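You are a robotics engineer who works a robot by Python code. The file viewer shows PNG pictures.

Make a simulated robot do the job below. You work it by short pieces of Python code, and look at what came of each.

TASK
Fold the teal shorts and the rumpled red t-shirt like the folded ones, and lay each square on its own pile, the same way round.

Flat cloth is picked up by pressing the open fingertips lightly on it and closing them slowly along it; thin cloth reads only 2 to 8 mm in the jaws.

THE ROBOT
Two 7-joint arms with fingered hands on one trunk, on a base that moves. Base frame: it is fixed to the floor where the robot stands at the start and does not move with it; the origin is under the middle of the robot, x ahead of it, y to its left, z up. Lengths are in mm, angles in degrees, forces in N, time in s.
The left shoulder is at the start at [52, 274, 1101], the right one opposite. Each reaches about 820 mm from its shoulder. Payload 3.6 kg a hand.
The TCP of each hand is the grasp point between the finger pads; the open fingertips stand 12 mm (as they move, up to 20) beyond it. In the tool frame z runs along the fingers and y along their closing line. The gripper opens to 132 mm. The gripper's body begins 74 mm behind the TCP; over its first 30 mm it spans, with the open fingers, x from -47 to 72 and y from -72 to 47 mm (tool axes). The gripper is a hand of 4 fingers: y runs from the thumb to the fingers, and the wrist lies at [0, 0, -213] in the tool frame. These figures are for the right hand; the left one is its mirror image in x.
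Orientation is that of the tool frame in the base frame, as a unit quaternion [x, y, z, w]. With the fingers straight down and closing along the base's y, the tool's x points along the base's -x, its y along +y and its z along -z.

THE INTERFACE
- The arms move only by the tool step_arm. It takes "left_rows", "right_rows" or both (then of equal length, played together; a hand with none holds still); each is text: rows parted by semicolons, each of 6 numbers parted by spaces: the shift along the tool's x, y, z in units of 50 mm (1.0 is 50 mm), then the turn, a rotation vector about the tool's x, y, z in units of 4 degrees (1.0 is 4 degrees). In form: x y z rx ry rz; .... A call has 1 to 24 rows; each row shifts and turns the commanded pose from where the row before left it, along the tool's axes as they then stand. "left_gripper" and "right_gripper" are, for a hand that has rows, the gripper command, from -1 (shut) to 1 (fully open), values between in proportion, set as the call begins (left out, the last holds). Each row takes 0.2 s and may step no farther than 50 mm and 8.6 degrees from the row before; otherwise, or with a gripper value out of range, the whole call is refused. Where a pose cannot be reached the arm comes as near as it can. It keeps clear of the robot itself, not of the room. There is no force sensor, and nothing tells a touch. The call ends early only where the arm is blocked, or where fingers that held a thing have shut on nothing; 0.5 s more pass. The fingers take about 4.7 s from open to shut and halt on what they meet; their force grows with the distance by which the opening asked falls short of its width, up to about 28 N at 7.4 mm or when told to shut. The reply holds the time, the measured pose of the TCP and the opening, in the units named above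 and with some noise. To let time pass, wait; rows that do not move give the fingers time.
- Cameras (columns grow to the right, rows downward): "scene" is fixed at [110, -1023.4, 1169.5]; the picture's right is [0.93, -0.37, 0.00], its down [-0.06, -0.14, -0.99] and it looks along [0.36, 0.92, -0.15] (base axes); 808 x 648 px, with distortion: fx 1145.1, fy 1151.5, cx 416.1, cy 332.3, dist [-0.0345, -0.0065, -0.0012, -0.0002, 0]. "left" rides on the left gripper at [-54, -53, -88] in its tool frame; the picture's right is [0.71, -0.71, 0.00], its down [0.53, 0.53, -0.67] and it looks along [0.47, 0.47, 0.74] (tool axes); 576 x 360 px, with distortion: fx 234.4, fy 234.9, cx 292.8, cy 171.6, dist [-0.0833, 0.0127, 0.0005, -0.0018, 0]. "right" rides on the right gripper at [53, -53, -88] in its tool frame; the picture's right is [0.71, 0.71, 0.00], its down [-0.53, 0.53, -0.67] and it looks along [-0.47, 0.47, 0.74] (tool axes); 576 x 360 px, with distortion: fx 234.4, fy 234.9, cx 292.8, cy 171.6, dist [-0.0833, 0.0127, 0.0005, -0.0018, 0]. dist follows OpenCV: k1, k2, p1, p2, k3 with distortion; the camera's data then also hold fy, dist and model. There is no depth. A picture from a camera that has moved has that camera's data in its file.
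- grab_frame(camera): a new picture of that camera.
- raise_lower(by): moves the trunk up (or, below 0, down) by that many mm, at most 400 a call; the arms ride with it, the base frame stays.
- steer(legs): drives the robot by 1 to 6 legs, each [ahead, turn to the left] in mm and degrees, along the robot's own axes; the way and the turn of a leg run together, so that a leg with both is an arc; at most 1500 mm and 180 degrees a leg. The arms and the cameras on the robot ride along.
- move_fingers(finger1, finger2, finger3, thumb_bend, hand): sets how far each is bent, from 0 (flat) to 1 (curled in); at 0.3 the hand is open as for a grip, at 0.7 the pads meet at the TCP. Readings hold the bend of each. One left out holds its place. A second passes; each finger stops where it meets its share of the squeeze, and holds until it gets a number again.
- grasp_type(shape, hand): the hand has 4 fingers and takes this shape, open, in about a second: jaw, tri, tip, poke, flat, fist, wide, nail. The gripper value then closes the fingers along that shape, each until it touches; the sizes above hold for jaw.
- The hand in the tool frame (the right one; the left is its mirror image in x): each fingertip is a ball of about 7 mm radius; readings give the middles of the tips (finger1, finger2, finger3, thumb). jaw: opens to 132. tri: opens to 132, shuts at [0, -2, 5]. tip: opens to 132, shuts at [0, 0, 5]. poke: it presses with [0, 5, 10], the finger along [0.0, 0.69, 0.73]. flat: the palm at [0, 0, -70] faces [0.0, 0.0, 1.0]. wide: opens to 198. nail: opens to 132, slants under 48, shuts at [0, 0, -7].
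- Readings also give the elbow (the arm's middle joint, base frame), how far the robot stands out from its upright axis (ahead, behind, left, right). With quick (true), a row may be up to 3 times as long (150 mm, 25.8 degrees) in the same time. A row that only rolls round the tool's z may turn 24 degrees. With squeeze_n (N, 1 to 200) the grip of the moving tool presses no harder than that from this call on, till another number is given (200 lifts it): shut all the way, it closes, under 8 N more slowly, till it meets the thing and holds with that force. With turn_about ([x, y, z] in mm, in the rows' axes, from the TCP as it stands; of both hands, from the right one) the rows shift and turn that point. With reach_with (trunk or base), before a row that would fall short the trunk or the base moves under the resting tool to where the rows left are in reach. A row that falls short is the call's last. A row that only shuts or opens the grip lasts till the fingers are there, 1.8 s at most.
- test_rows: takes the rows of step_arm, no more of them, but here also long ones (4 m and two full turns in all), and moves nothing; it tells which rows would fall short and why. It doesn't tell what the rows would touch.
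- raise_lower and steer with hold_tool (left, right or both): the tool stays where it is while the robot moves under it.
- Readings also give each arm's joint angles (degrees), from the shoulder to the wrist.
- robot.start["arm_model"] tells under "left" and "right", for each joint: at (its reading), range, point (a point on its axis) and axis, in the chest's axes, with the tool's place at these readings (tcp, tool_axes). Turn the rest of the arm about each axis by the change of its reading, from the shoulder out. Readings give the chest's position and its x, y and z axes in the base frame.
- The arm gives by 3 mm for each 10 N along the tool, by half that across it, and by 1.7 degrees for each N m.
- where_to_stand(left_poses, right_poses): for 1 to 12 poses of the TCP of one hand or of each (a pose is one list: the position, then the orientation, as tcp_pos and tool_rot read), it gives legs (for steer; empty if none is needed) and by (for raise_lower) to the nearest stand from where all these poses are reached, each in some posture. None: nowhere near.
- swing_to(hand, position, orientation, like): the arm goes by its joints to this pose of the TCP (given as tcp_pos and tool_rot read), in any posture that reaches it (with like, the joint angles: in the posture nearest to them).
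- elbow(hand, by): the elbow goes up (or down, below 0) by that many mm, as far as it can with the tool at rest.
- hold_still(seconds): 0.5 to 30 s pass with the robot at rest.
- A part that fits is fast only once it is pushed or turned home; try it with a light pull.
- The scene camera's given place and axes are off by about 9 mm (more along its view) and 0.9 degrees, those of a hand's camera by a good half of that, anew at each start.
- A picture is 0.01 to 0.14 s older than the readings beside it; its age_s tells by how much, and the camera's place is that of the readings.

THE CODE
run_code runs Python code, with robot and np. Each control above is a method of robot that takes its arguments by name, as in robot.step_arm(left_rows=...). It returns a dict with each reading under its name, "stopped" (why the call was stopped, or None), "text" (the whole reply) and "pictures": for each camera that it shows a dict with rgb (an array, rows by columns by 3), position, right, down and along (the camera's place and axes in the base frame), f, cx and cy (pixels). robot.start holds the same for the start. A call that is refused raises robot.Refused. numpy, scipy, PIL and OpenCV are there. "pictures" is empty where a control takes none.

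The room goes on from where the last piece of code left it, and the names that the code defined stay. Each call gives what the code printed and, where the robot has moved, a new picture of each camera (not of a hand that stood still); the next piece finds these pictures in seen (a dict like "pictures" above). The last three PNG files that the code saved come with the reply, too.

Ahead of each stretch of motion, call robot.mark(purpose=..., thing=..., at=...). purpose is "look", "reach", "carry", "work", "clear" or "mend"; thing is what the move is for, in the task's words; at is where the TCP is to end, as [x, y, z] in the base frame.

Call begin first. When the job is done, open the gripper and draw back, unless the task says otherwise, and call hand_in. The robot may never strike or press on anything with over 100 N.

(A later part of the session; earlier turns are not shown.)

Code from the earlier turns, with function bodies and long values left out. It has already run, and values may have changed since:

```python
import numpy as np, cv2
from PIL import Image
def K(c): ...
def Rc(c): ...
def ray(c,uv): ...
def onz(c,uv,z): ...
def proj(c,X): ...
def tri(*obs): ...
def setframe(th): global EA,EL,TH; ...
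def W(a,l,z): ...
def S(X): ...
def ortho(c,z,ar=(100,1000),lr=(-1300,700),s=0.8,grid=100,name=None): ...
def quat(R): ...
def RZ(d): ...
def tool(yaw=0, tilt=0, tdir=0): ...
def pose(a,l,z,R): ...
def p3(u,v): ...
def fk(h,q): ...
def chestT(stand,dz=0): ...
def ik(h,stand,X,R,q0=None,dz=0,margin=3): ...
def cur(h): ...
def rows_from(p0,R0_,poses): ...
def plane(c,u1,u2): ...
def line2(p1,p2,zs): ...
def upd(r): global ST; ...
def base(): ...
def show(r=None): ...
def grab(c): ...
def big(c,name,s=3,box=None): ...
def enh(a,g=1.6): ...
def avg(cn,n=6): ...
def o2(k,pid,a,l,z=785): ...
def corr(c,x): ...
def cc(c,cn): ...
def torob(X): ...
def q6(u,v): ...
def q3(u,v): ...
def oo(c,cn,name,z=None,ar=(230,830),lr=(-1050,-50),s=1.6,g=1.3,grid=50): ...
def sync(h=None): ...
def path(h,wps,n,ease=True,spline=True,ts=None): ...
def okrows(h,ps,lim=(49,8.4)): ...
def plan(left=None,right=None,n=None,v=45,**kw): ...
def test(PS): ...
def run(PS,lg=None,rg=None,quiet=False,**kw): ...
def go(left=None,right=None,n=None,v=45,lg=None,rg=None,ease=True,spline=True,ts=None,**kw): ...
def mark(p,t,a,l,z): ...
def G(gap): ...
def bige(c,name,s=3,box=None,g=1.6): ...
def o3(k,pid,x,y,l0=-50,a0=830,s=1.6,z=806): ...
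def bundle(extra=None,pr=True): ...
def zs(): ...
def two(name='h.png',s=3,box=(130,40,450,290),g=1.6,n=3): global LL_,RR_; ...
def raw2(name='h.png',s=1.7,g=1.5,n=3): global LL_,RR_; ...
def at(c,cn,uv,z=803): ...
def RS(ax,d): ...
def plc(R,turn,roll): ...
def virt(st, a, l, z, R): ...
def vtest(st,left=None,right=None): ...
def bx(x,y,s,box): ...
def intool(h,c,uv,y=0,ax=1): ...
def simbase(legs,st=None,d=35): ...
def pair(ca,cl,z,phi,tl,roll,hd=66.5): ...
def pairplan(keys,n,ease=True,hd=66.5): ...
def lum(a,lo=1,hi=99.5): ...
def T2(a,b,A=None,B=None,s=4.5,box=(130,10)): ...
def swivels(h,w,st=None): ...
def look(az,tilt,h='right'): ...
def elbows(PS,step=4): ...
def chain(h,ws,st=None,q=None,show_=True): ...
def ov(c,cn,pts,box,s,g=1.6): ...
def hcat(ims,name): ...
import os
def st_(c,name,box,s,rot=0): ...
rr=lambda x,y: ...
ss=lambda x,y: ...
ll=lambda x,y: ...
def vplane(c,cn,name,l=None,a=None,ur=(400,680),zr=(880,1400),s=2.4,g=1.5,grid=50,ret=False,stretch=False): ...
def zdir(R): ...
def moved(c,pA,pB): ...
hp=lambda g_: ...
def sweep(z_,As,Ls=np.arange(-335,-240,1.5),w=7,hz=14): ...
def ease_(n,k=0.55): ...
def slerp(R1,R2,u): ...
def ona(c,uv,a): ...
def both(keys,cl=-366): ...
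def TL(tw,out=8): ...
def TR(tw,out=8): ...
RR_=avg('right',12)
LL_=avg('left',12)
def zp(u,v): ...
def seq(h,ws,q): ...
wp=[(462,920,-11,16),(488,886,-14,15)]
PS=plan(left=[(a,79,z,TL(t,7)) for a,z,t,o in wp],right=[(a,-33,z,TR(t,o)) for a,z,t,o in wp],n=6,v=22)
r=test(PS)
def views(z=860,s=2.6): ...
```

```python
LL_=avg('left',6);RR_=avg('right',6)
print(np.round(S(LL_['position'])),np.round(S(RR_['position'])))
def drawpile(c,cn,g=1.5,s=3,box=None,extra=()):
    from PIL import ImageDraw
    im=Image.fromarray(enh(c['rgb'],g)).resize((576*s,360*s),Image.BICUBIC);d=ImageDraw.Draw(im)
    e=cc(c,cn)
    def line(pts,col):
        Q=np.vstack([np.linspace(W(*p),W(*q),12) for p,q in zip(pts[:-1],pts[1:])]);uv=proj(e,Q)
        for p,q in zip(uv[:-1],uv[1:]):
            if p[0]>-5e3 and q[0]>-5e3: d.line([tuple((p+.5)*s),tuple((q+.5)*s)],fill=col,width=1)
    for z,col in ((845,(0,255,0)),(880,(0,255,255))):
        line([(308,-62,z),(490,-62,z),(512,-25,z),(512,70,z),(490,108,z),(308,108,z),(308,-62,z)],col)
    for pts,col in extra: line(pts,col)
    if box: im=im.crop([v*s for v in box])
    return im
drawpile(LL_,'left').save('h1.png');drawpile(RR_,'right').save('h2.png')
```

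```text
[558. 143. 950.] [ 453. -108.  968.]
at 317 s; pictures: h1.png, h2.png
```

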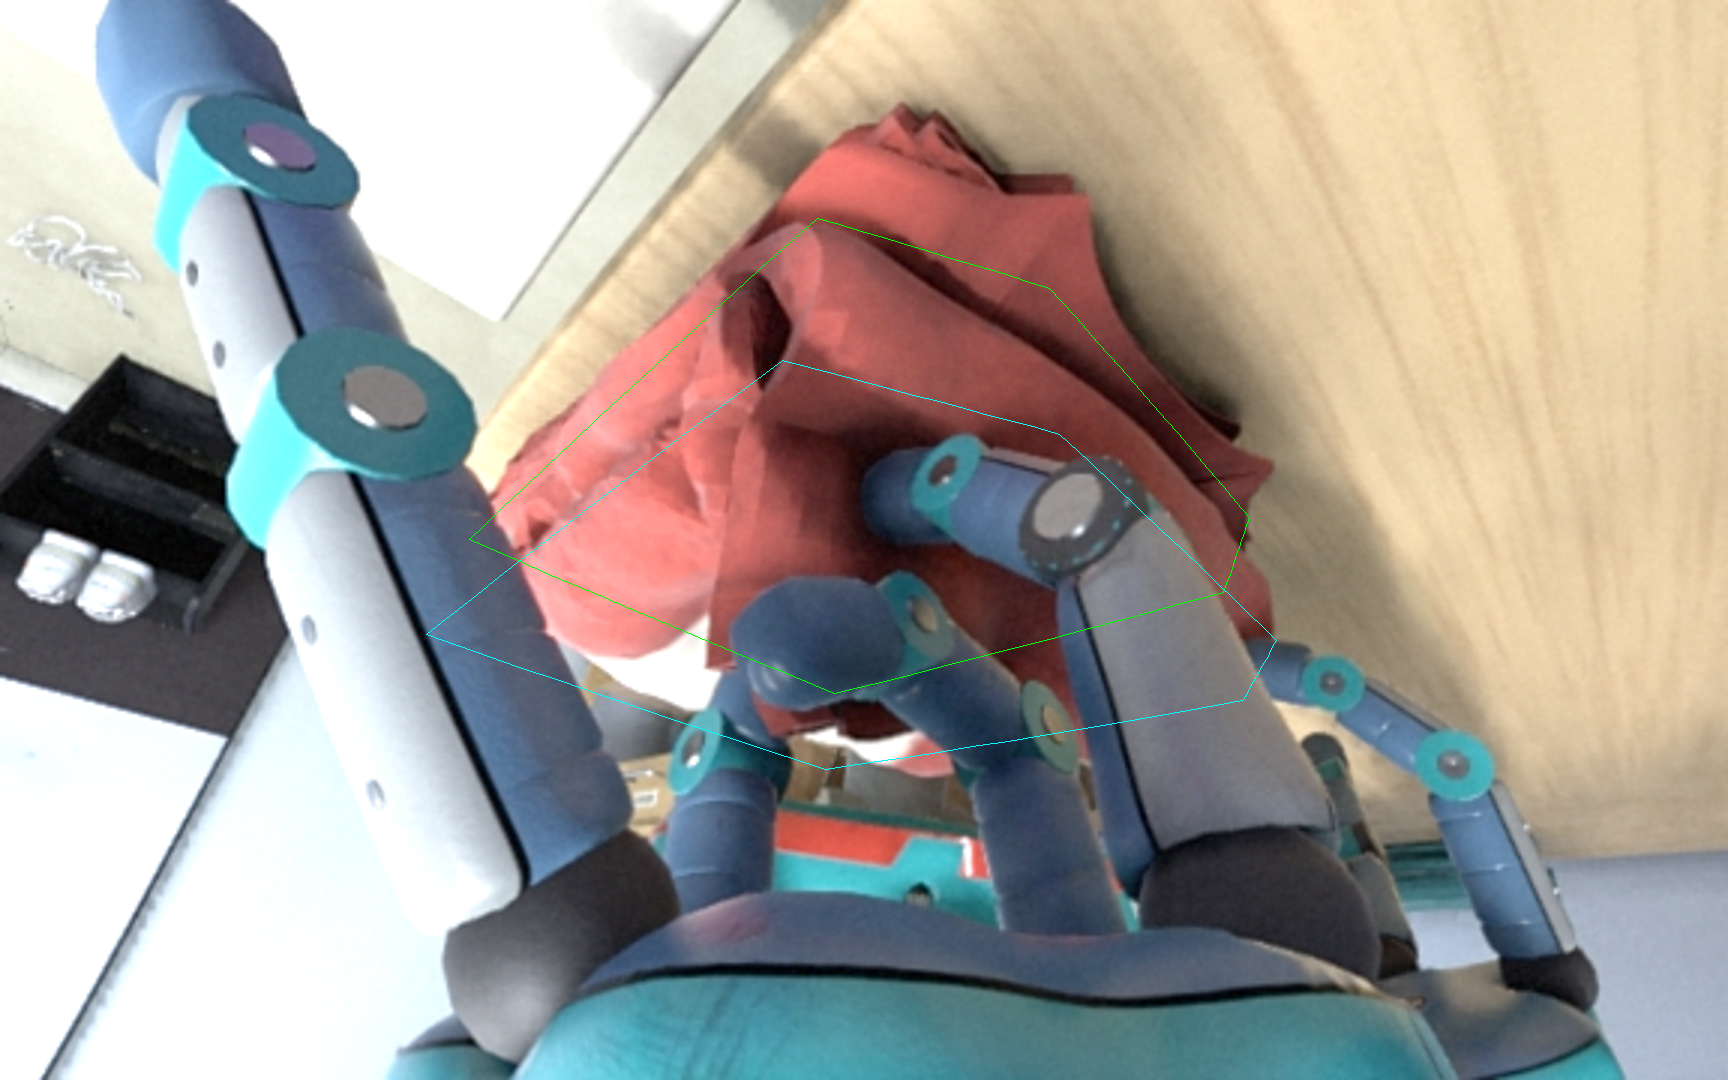

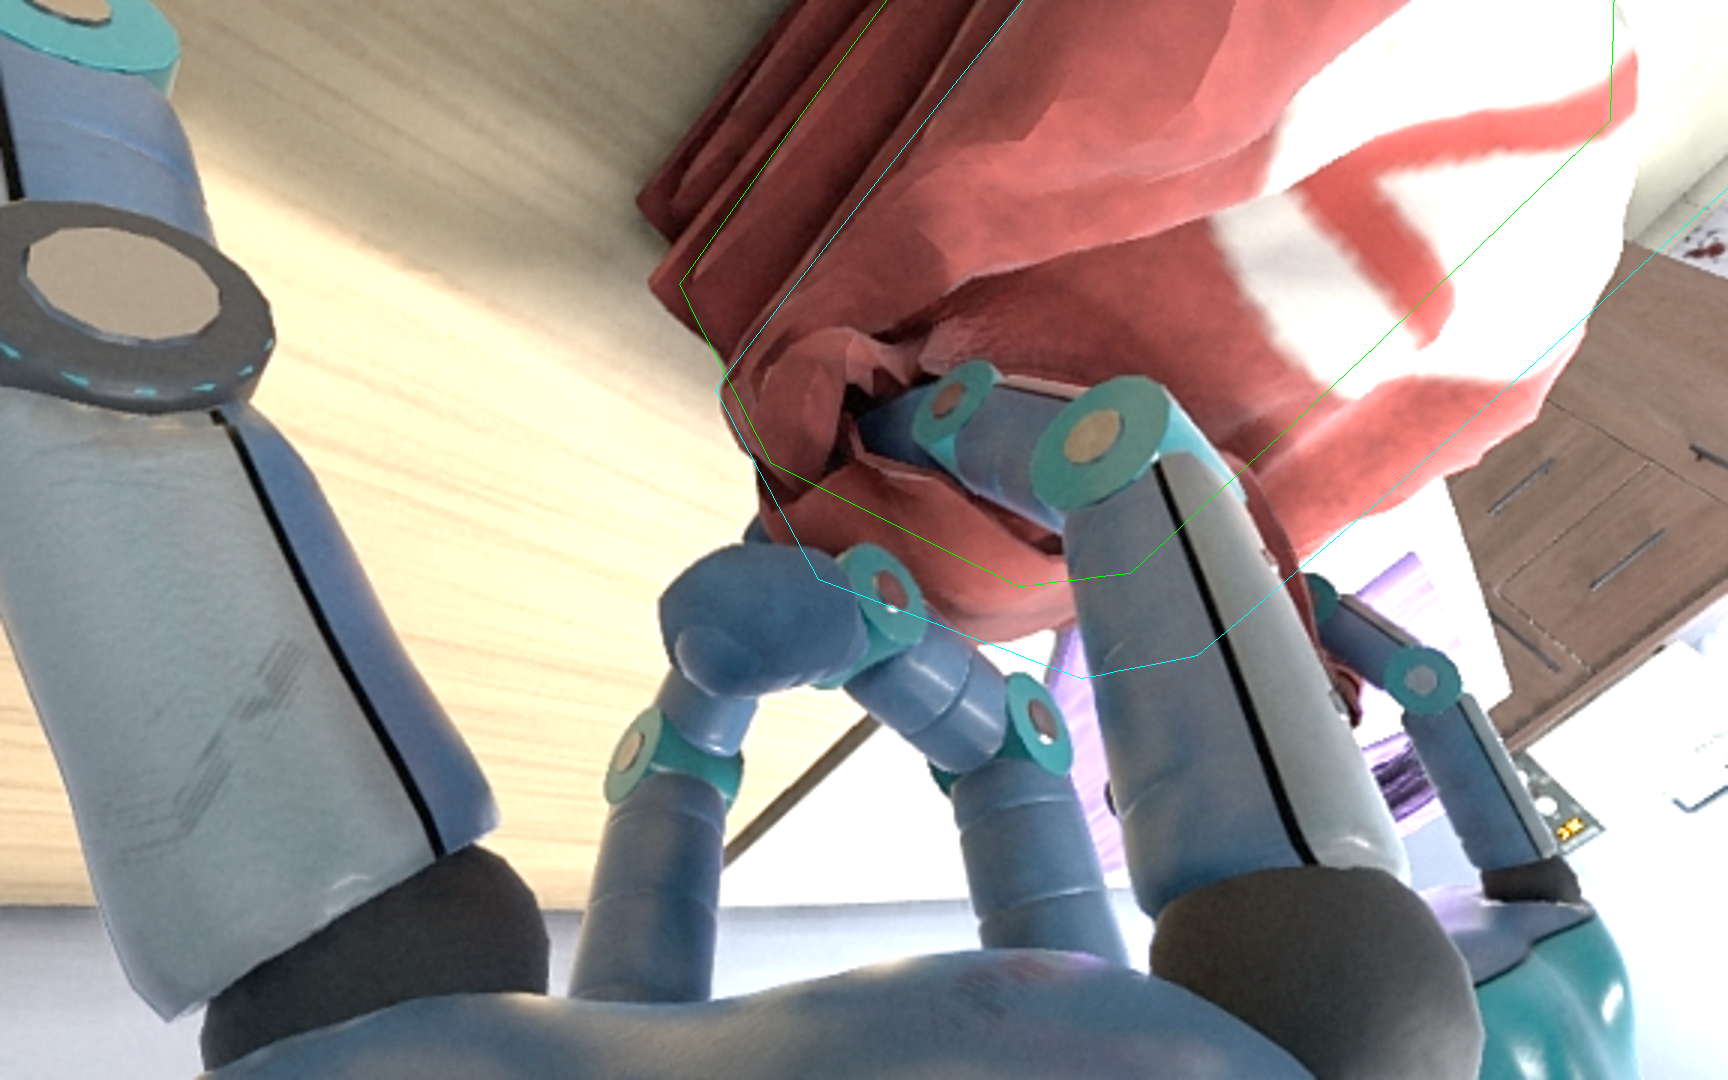

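```python
mark('carry','red t-shirt',493,23,877)
PS=plan(left=[(493,79,877,TL(-13,7))],right=[(493,-34,877,TR(-13,13))],n=2)
r=test(PS)
if 'every row' in r['text']:
    run(PS,quiet=True)
    mark('clear','red t-shirt',493,23,877)
    r=upd(robot.move_fingers(thumb_bend=0.5,finger2=0.645,hand='left'))
    r=upd(robot.move_fingers(finger3=0.5,finger1=0.68,hand='right'))
    show();print(r['left_fingertips'],r['right_fingertips'])
    LL_=avg('left',3);RR_=avg('right',3)
    drawpile(LL_,'left').save('h1.png');drawpile(RR_,'right').save('h2.png')
```

```text
2 every row is in reach
left fingertips at the last pose, as now bent (base frame): [[203.0, 484.0, 877.0], [268.0, 404.0, 873.0], [267.0, 436.0, 913.0], [278.0, 415.0, 876.0]]
right fingertips at the last pose, as now bent (base frame): [[356.0, 334.0, 878.0], [384.0, 326.0, 911.0], [366.0, 346.0, 872.0], [434.0, 267.0, 869.0]]
t 320.0 stopped None base [  69.5 -349.3   29.9] chest [303.9, -173.6, 1074.8]
left [492.7  79.  876.9] z [-0.22, -0.12, -0.97] y [-0.97, 0.0, 0.22] gap 93.7 bend [0.0, 0.64, 1.0, 0.5] q [96.9, 22.5, -94.0, 32.5, -63.5, 96.1, -1.8] elb [ 253.7   64.7 1110.1]
right [492.8 -33.9 877.2] z [-0.22, 0.23, -0.95] y [0.05, 0.97, 0.22] gap 89.2 bend [0.68, 1.0, 0.51, 0.17] q [89.4, 14.0, -65.5, 55.4, 95.1, -80.7, -2.0] elb [ 497.4 -369.2 1069.1]
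[[-100.2, -0.7, -13.3], [-0.1, 16.9, 4.5], [-17.2, 0.6, -39.3], [0.8, -38.6, 5.3]] [[10.0, 0.4, 4.6], [-0.2, -18.4, -39.2], [-38.4, 0.5, 5.3], [0.2, -102.2, -14.7]]
at 321 s; pictures: scene, right, left, h1.png, h2.png
```

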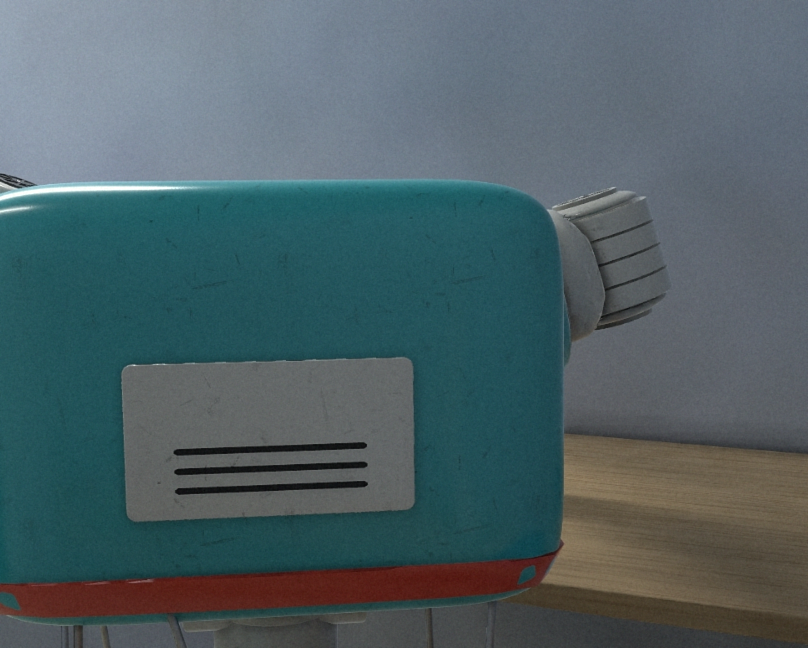

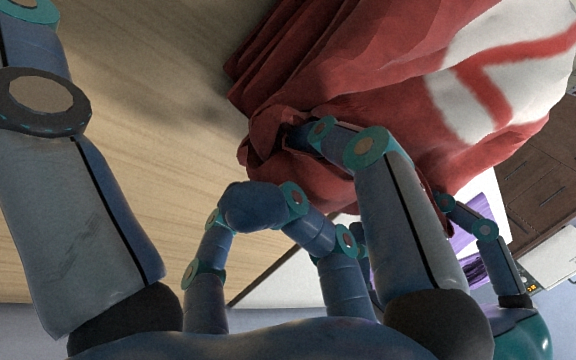

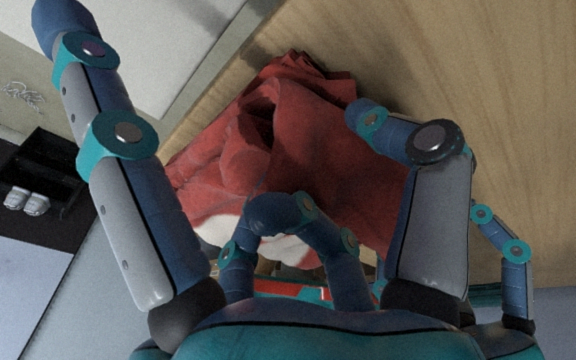

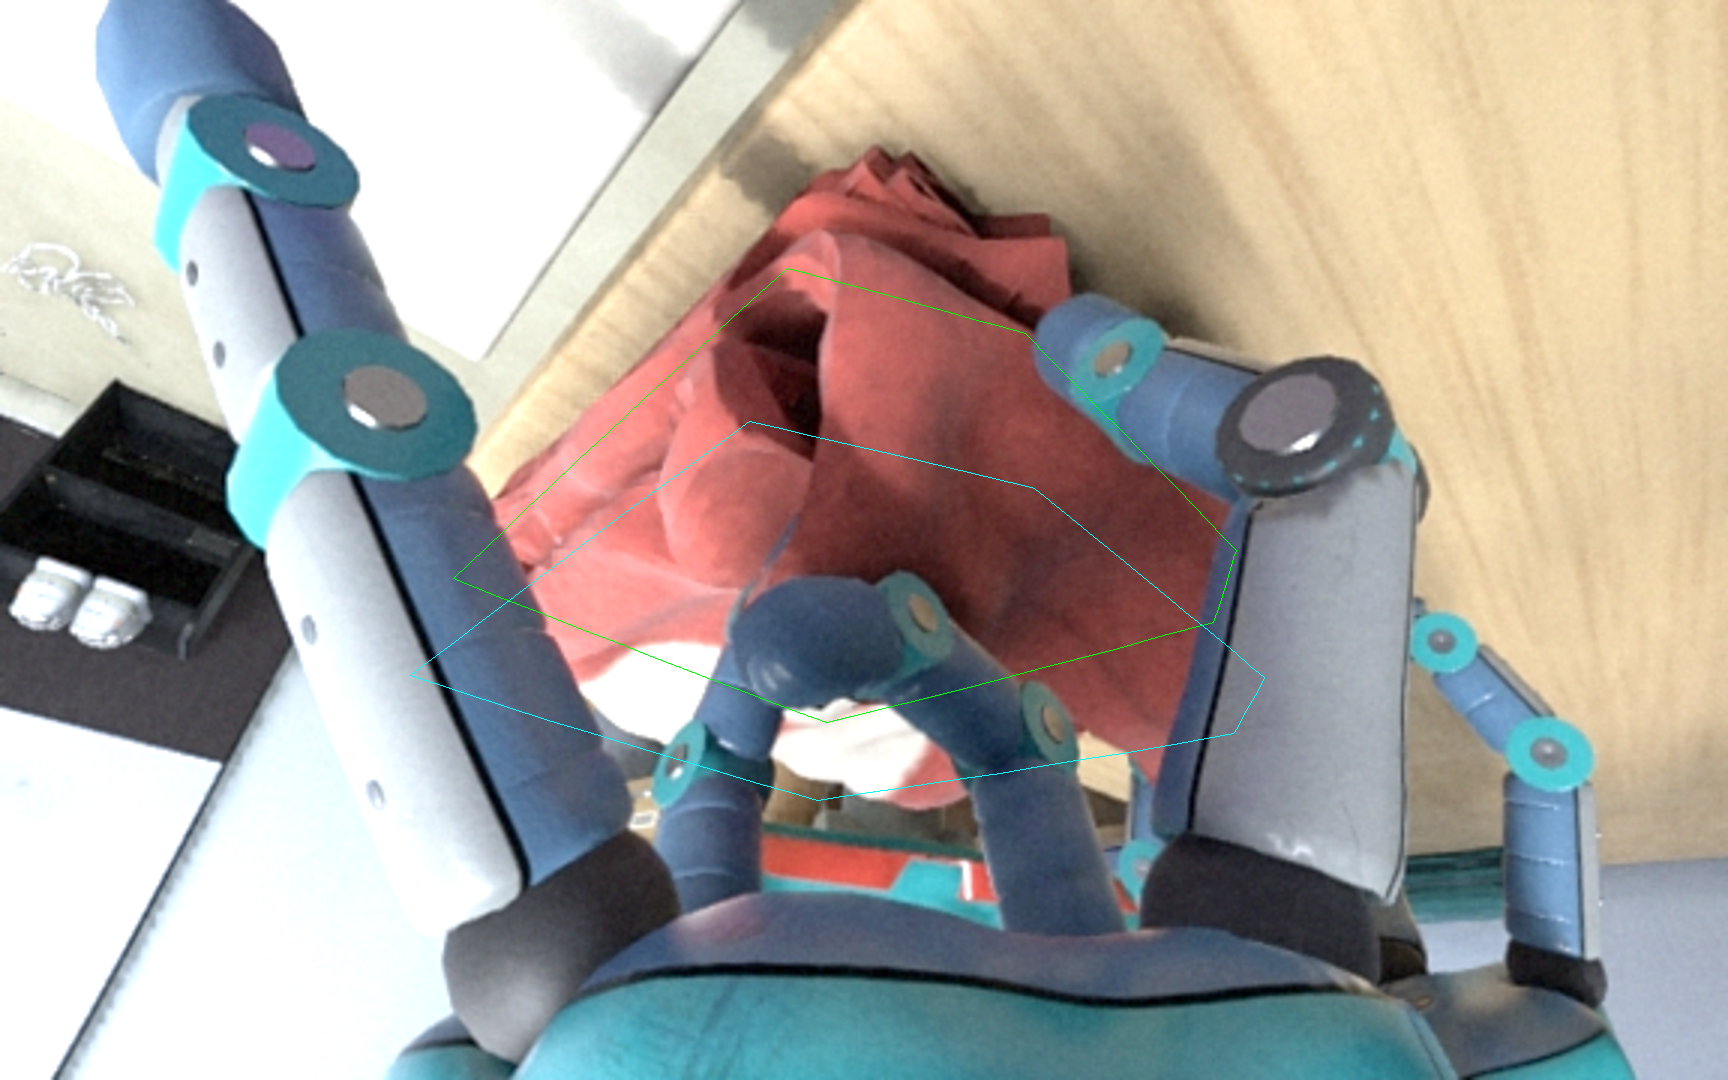

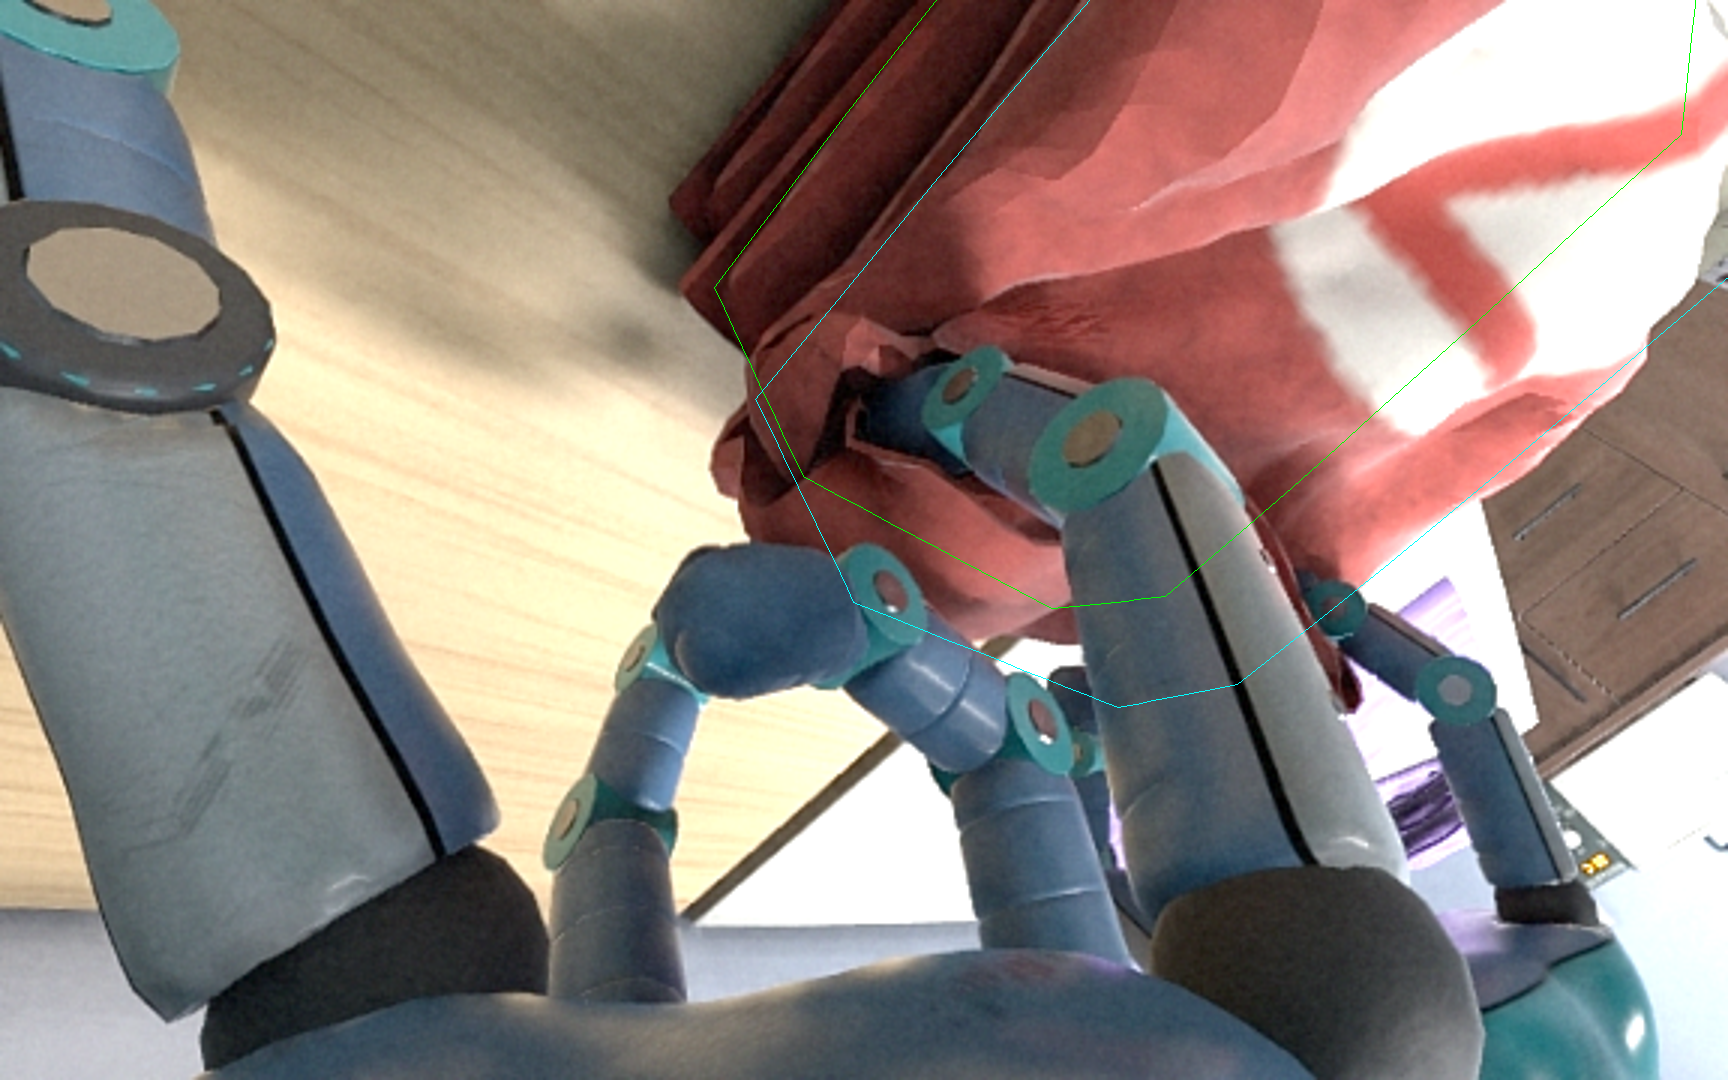

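```python
mark('work','red t-shirt',520,23,880)
PS=plan(left=[(521,79,880,TL(-5,7))],right=[(521,-36,880,TR(-5,12))],n=5)
r=test(PS)
if 'every row' in r['text']:
    run(PS)
    LL_=avg('left',3);RR_=avg('right',3)
    drawpile(LL_,'left').save('h1.png');drawpile(RR_,'right').save('h2.png')
```

```text
5 every row is in reach
left fingertips at the last pose, as now bent (base frame): [[222.0, 504.0, 880.0], [285.0, 422.0, 876.0], [282.0, 452.0, 916.0], [322.0, 463.0, 871.0]]
right fingertips at the last pose, as now bent (base frame): [[373.0, 350.0, 876.0], [401.0, 342.0, 915.0], [406.0, 386.0, 872.0], [455.0, 287.0, 874.0]]
t 322.4 stopped None base [  69.5 -349.3   29.9] chest [304.0, -173.6, 1074.8]
left [521.5  79.  880. ] z [-0.09, -0.12, -0.99] y [-1.0, 0.0, 0.09] gap 93.7 bend [0.0, 0.64, 1.0, 0.5] q [97.3, 22.6, -92.6, 32.3, -64.2, 89.5, -2.6] elb [ 253.    63.9 1112.9]
right [521.1 -35.5 879.9] z [-0.09, 0.21, -0.97] y [0.01, 0.98, 0.21] gap 89.2 bend [0.68, 1.0, 0.5, 0.17] q [91.5, 14.5, -68.1, 55.1, 90.3, -80.2, -2.3] elb [ 497.8 -368.  1080.1]
left cmd [521.  79. 880.] tips [[-100.2, -0.7, -13.3], [-0.1, 16.9, 4.5], [-17.2, 0.6, -39.3], [0.8, -38.6, 5.3]]
right cmd [521. -36. 880.] tips [[10.0, 0.4, 4.6], [-0.2, -18.4, -39.2], [-39.0, 0.4, 5.0], [0.2, -102.2, -14.7]]
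at 323 s; pictures: scene, right, left, h1.png, h2.png
```

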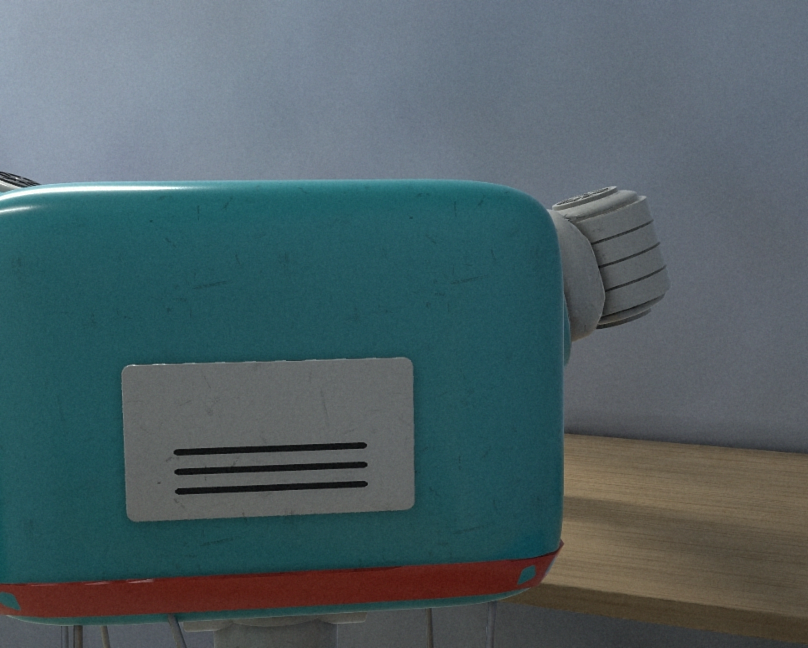

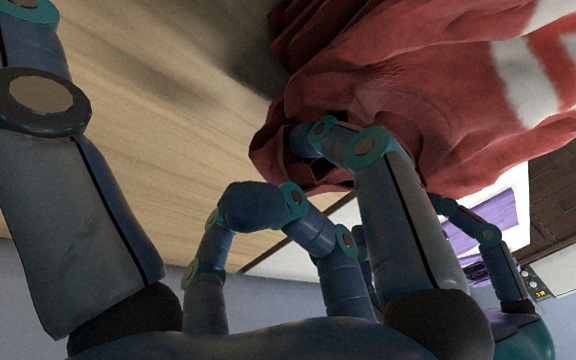

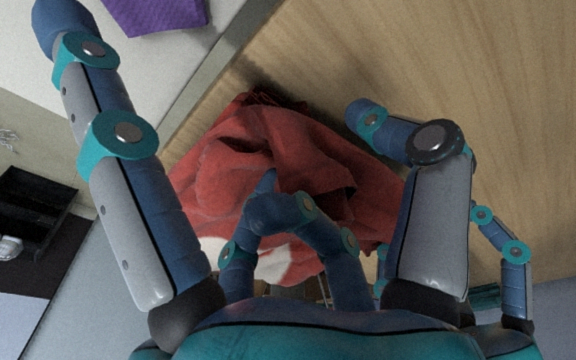

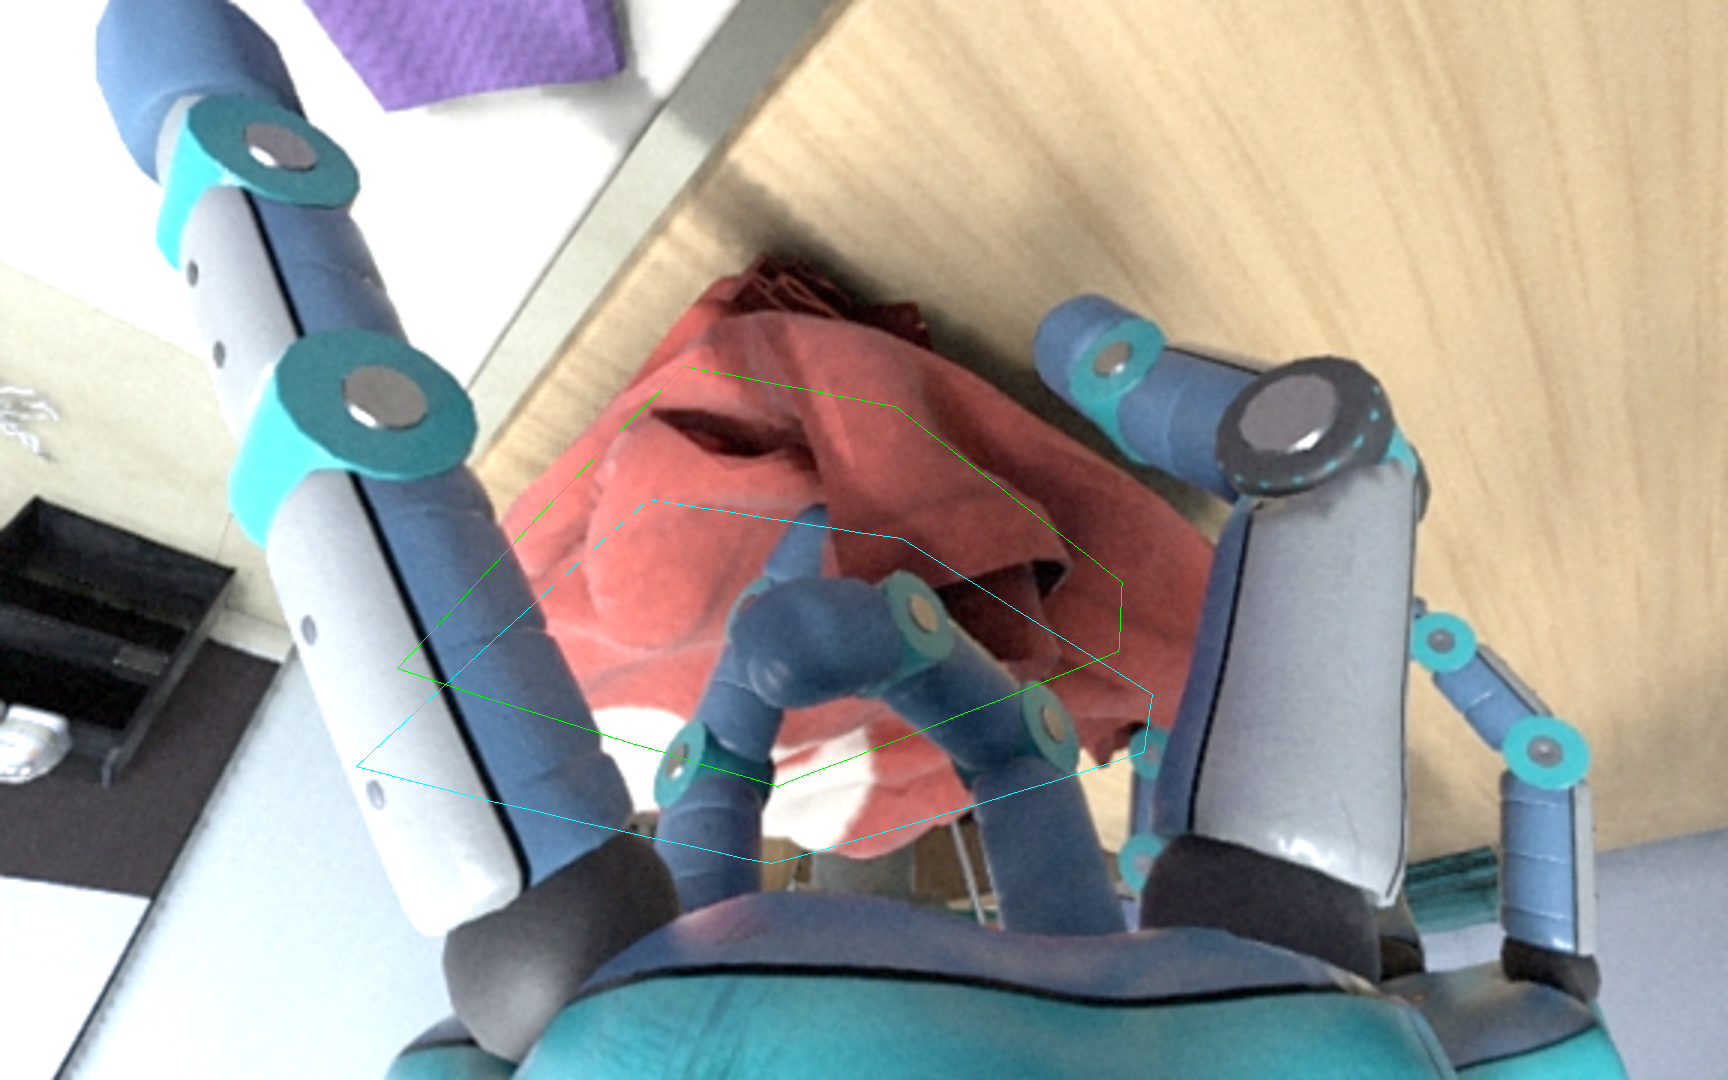

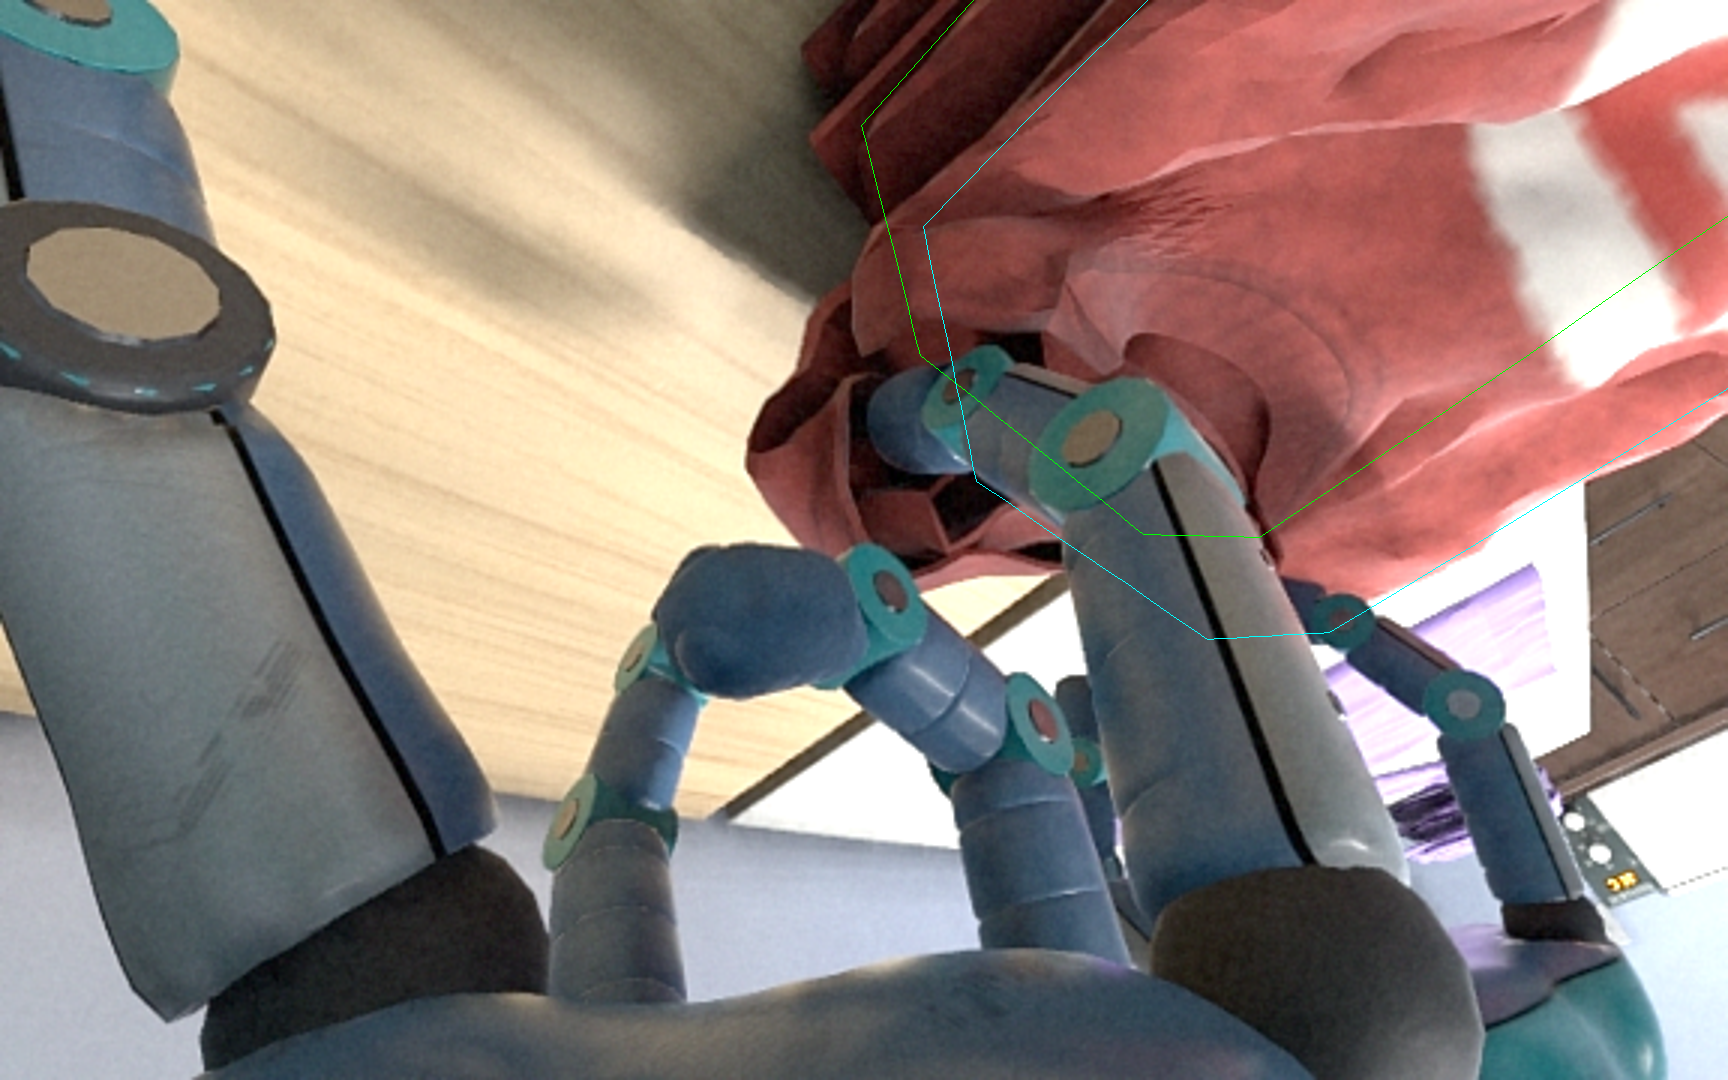

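```python
mark('work','red t-shirt',543,23,881)
PS=plan(left=[(543,77,881,TL(1,7))],right=[(543,-34,881,TR(1,12))],n=3)
r=test(PS)
if 'every row' in r['text']:
    run(PS,quiet=True)
    LL_=avg('left',2);RR_=avg('right',2)
    hcat([drawpile(LL_,'left',s=3,box=(110,40,440,300)),drawpile(RR_,'right',s=3,box=(200,0,530,260))],'h1.png')
```

```text
3 every row is in reach
left fingertips at the last pose, as now bent (base frame): [[238.0, 519.0, 881.0], [301.0, 437.0, 876.0], [296.0, 464.0, 917.0], [339.0, 479.0, 877.0]]
right fingertips at the last pose, as now bent (base frame): [[386.0, 368.0, 876.0], [412.0, 357.0, 916.0], [420.0, 404.0, 877.0], [469.0, 305.0, 875.0]]
at 324 s; pictures: scene, right, left, h1.png
```

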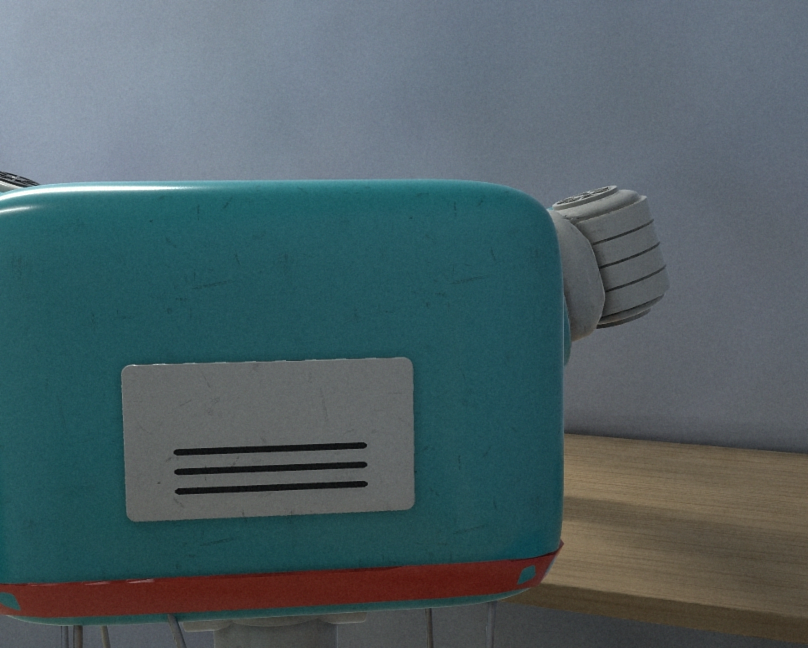

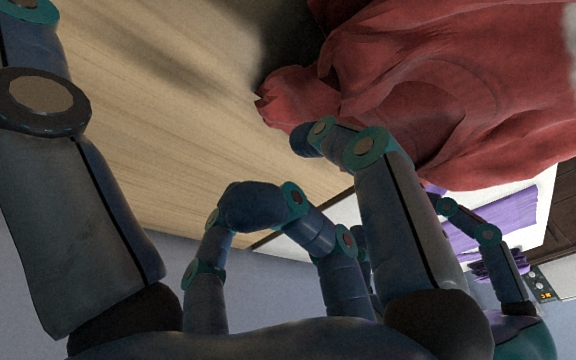

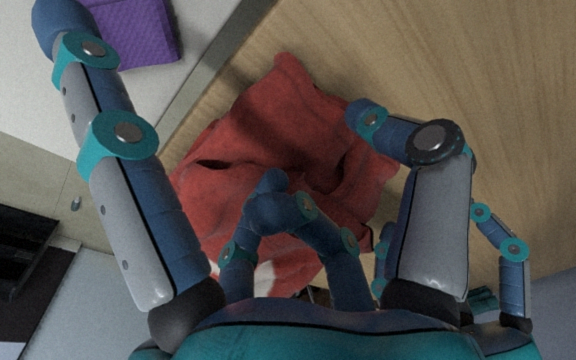

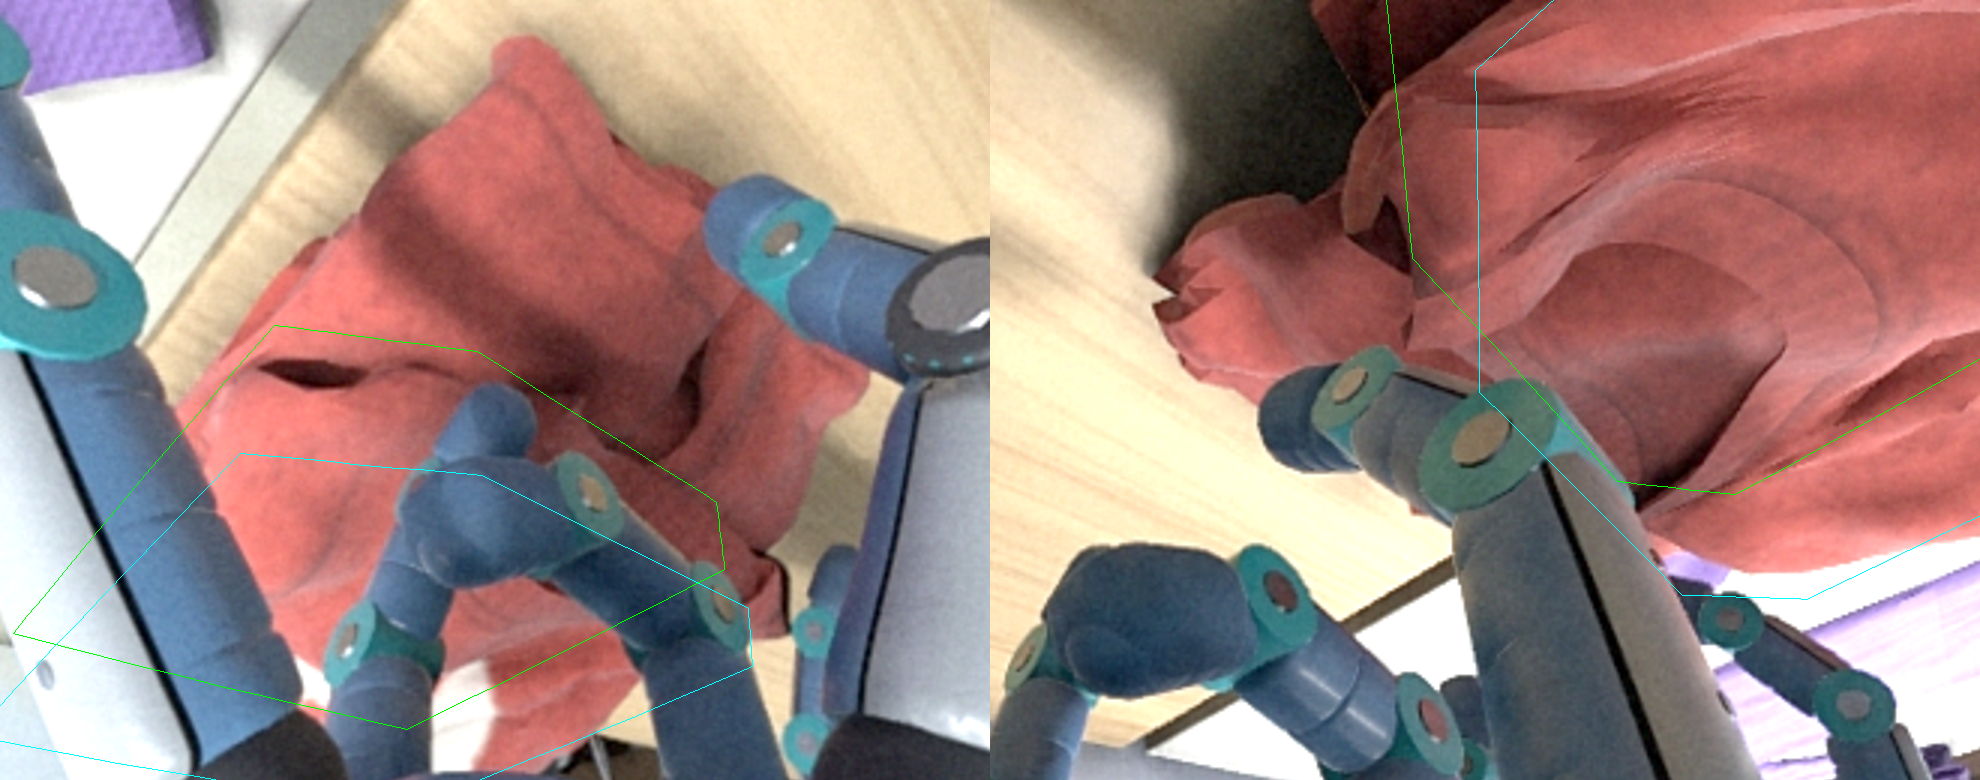

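```python
mark('clear','red t-shirt',440,0,1010)
PS=plan(left=[(540,79,925,TL(1,7)),(480,105,1010,TL(6,7))],right=[(540,-36,925,TR(1,12)),(420,-75,1010,TR(-6,14))],v=30)
r=test(PS)
if 'every row' in r['text']:
    run(PS)
    views(865)
```

```text
9 every row is in reach
left fingertips at the last pose, as now bent (base frame): [[175.0, 492.0, 1010.0], [238.0, 411.0, 1003.0], [230.0, 435.0, 1046.0], [276.0, 451.0, 1009.0]]
right fingertips at the last pose, as now bent (base frame): [[332.0, 250.0, 1006.0], [362.0, 241.0, 1043.0], [365.0, 286.0, 1001.0], [415.0, 186.0, 1000.0]]
t 326.7 stopped None base [  69.5 -349.3   29.9] chest [304.0, -173.6, 1074.8]
left [ 480.3  105.1 1009.9] z [0.1, -0.12, -0.99] y [-0.99, 0.0, -0.1] gap 93.7 bend [0.0, 0.64, 1.0, 0.5] q [107.6, 47.2, -89.9, 63.7, -61.9, 84.9, 6.8] elb [ 169.   141.5 1203. ]
right [ 419.9  -75.1 1010.6] z [-0.1, 0.24, -0.97] y [0.03, 0.97, 0.24] gap 89.2 bend [0.68, 1.0, 0.5, 0.17] q [99.9, 23.6, -60.2, 82.9, 96.6, -88.9, 22.0] elb [ 513.3 -397.  1144.8]
left cmd [ 480.  105. 1010.] tips [[-100.2, -0.7, -13.3], [-0.1, 16.9, 4.5], [-17.2, 0.6, -39.3], [0.8, -38.6, 5.3]]
right cmd [ 420.  -75. 1010.] tips [[10.0, 0.4, 4.6], [-0.2, -18.4, -39.2], [-39.3, 0.6, 4.2], [0.2, -102.2, -14.7]]
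at 327 s; pictures: scene, right, left, h.png, h2.png
```

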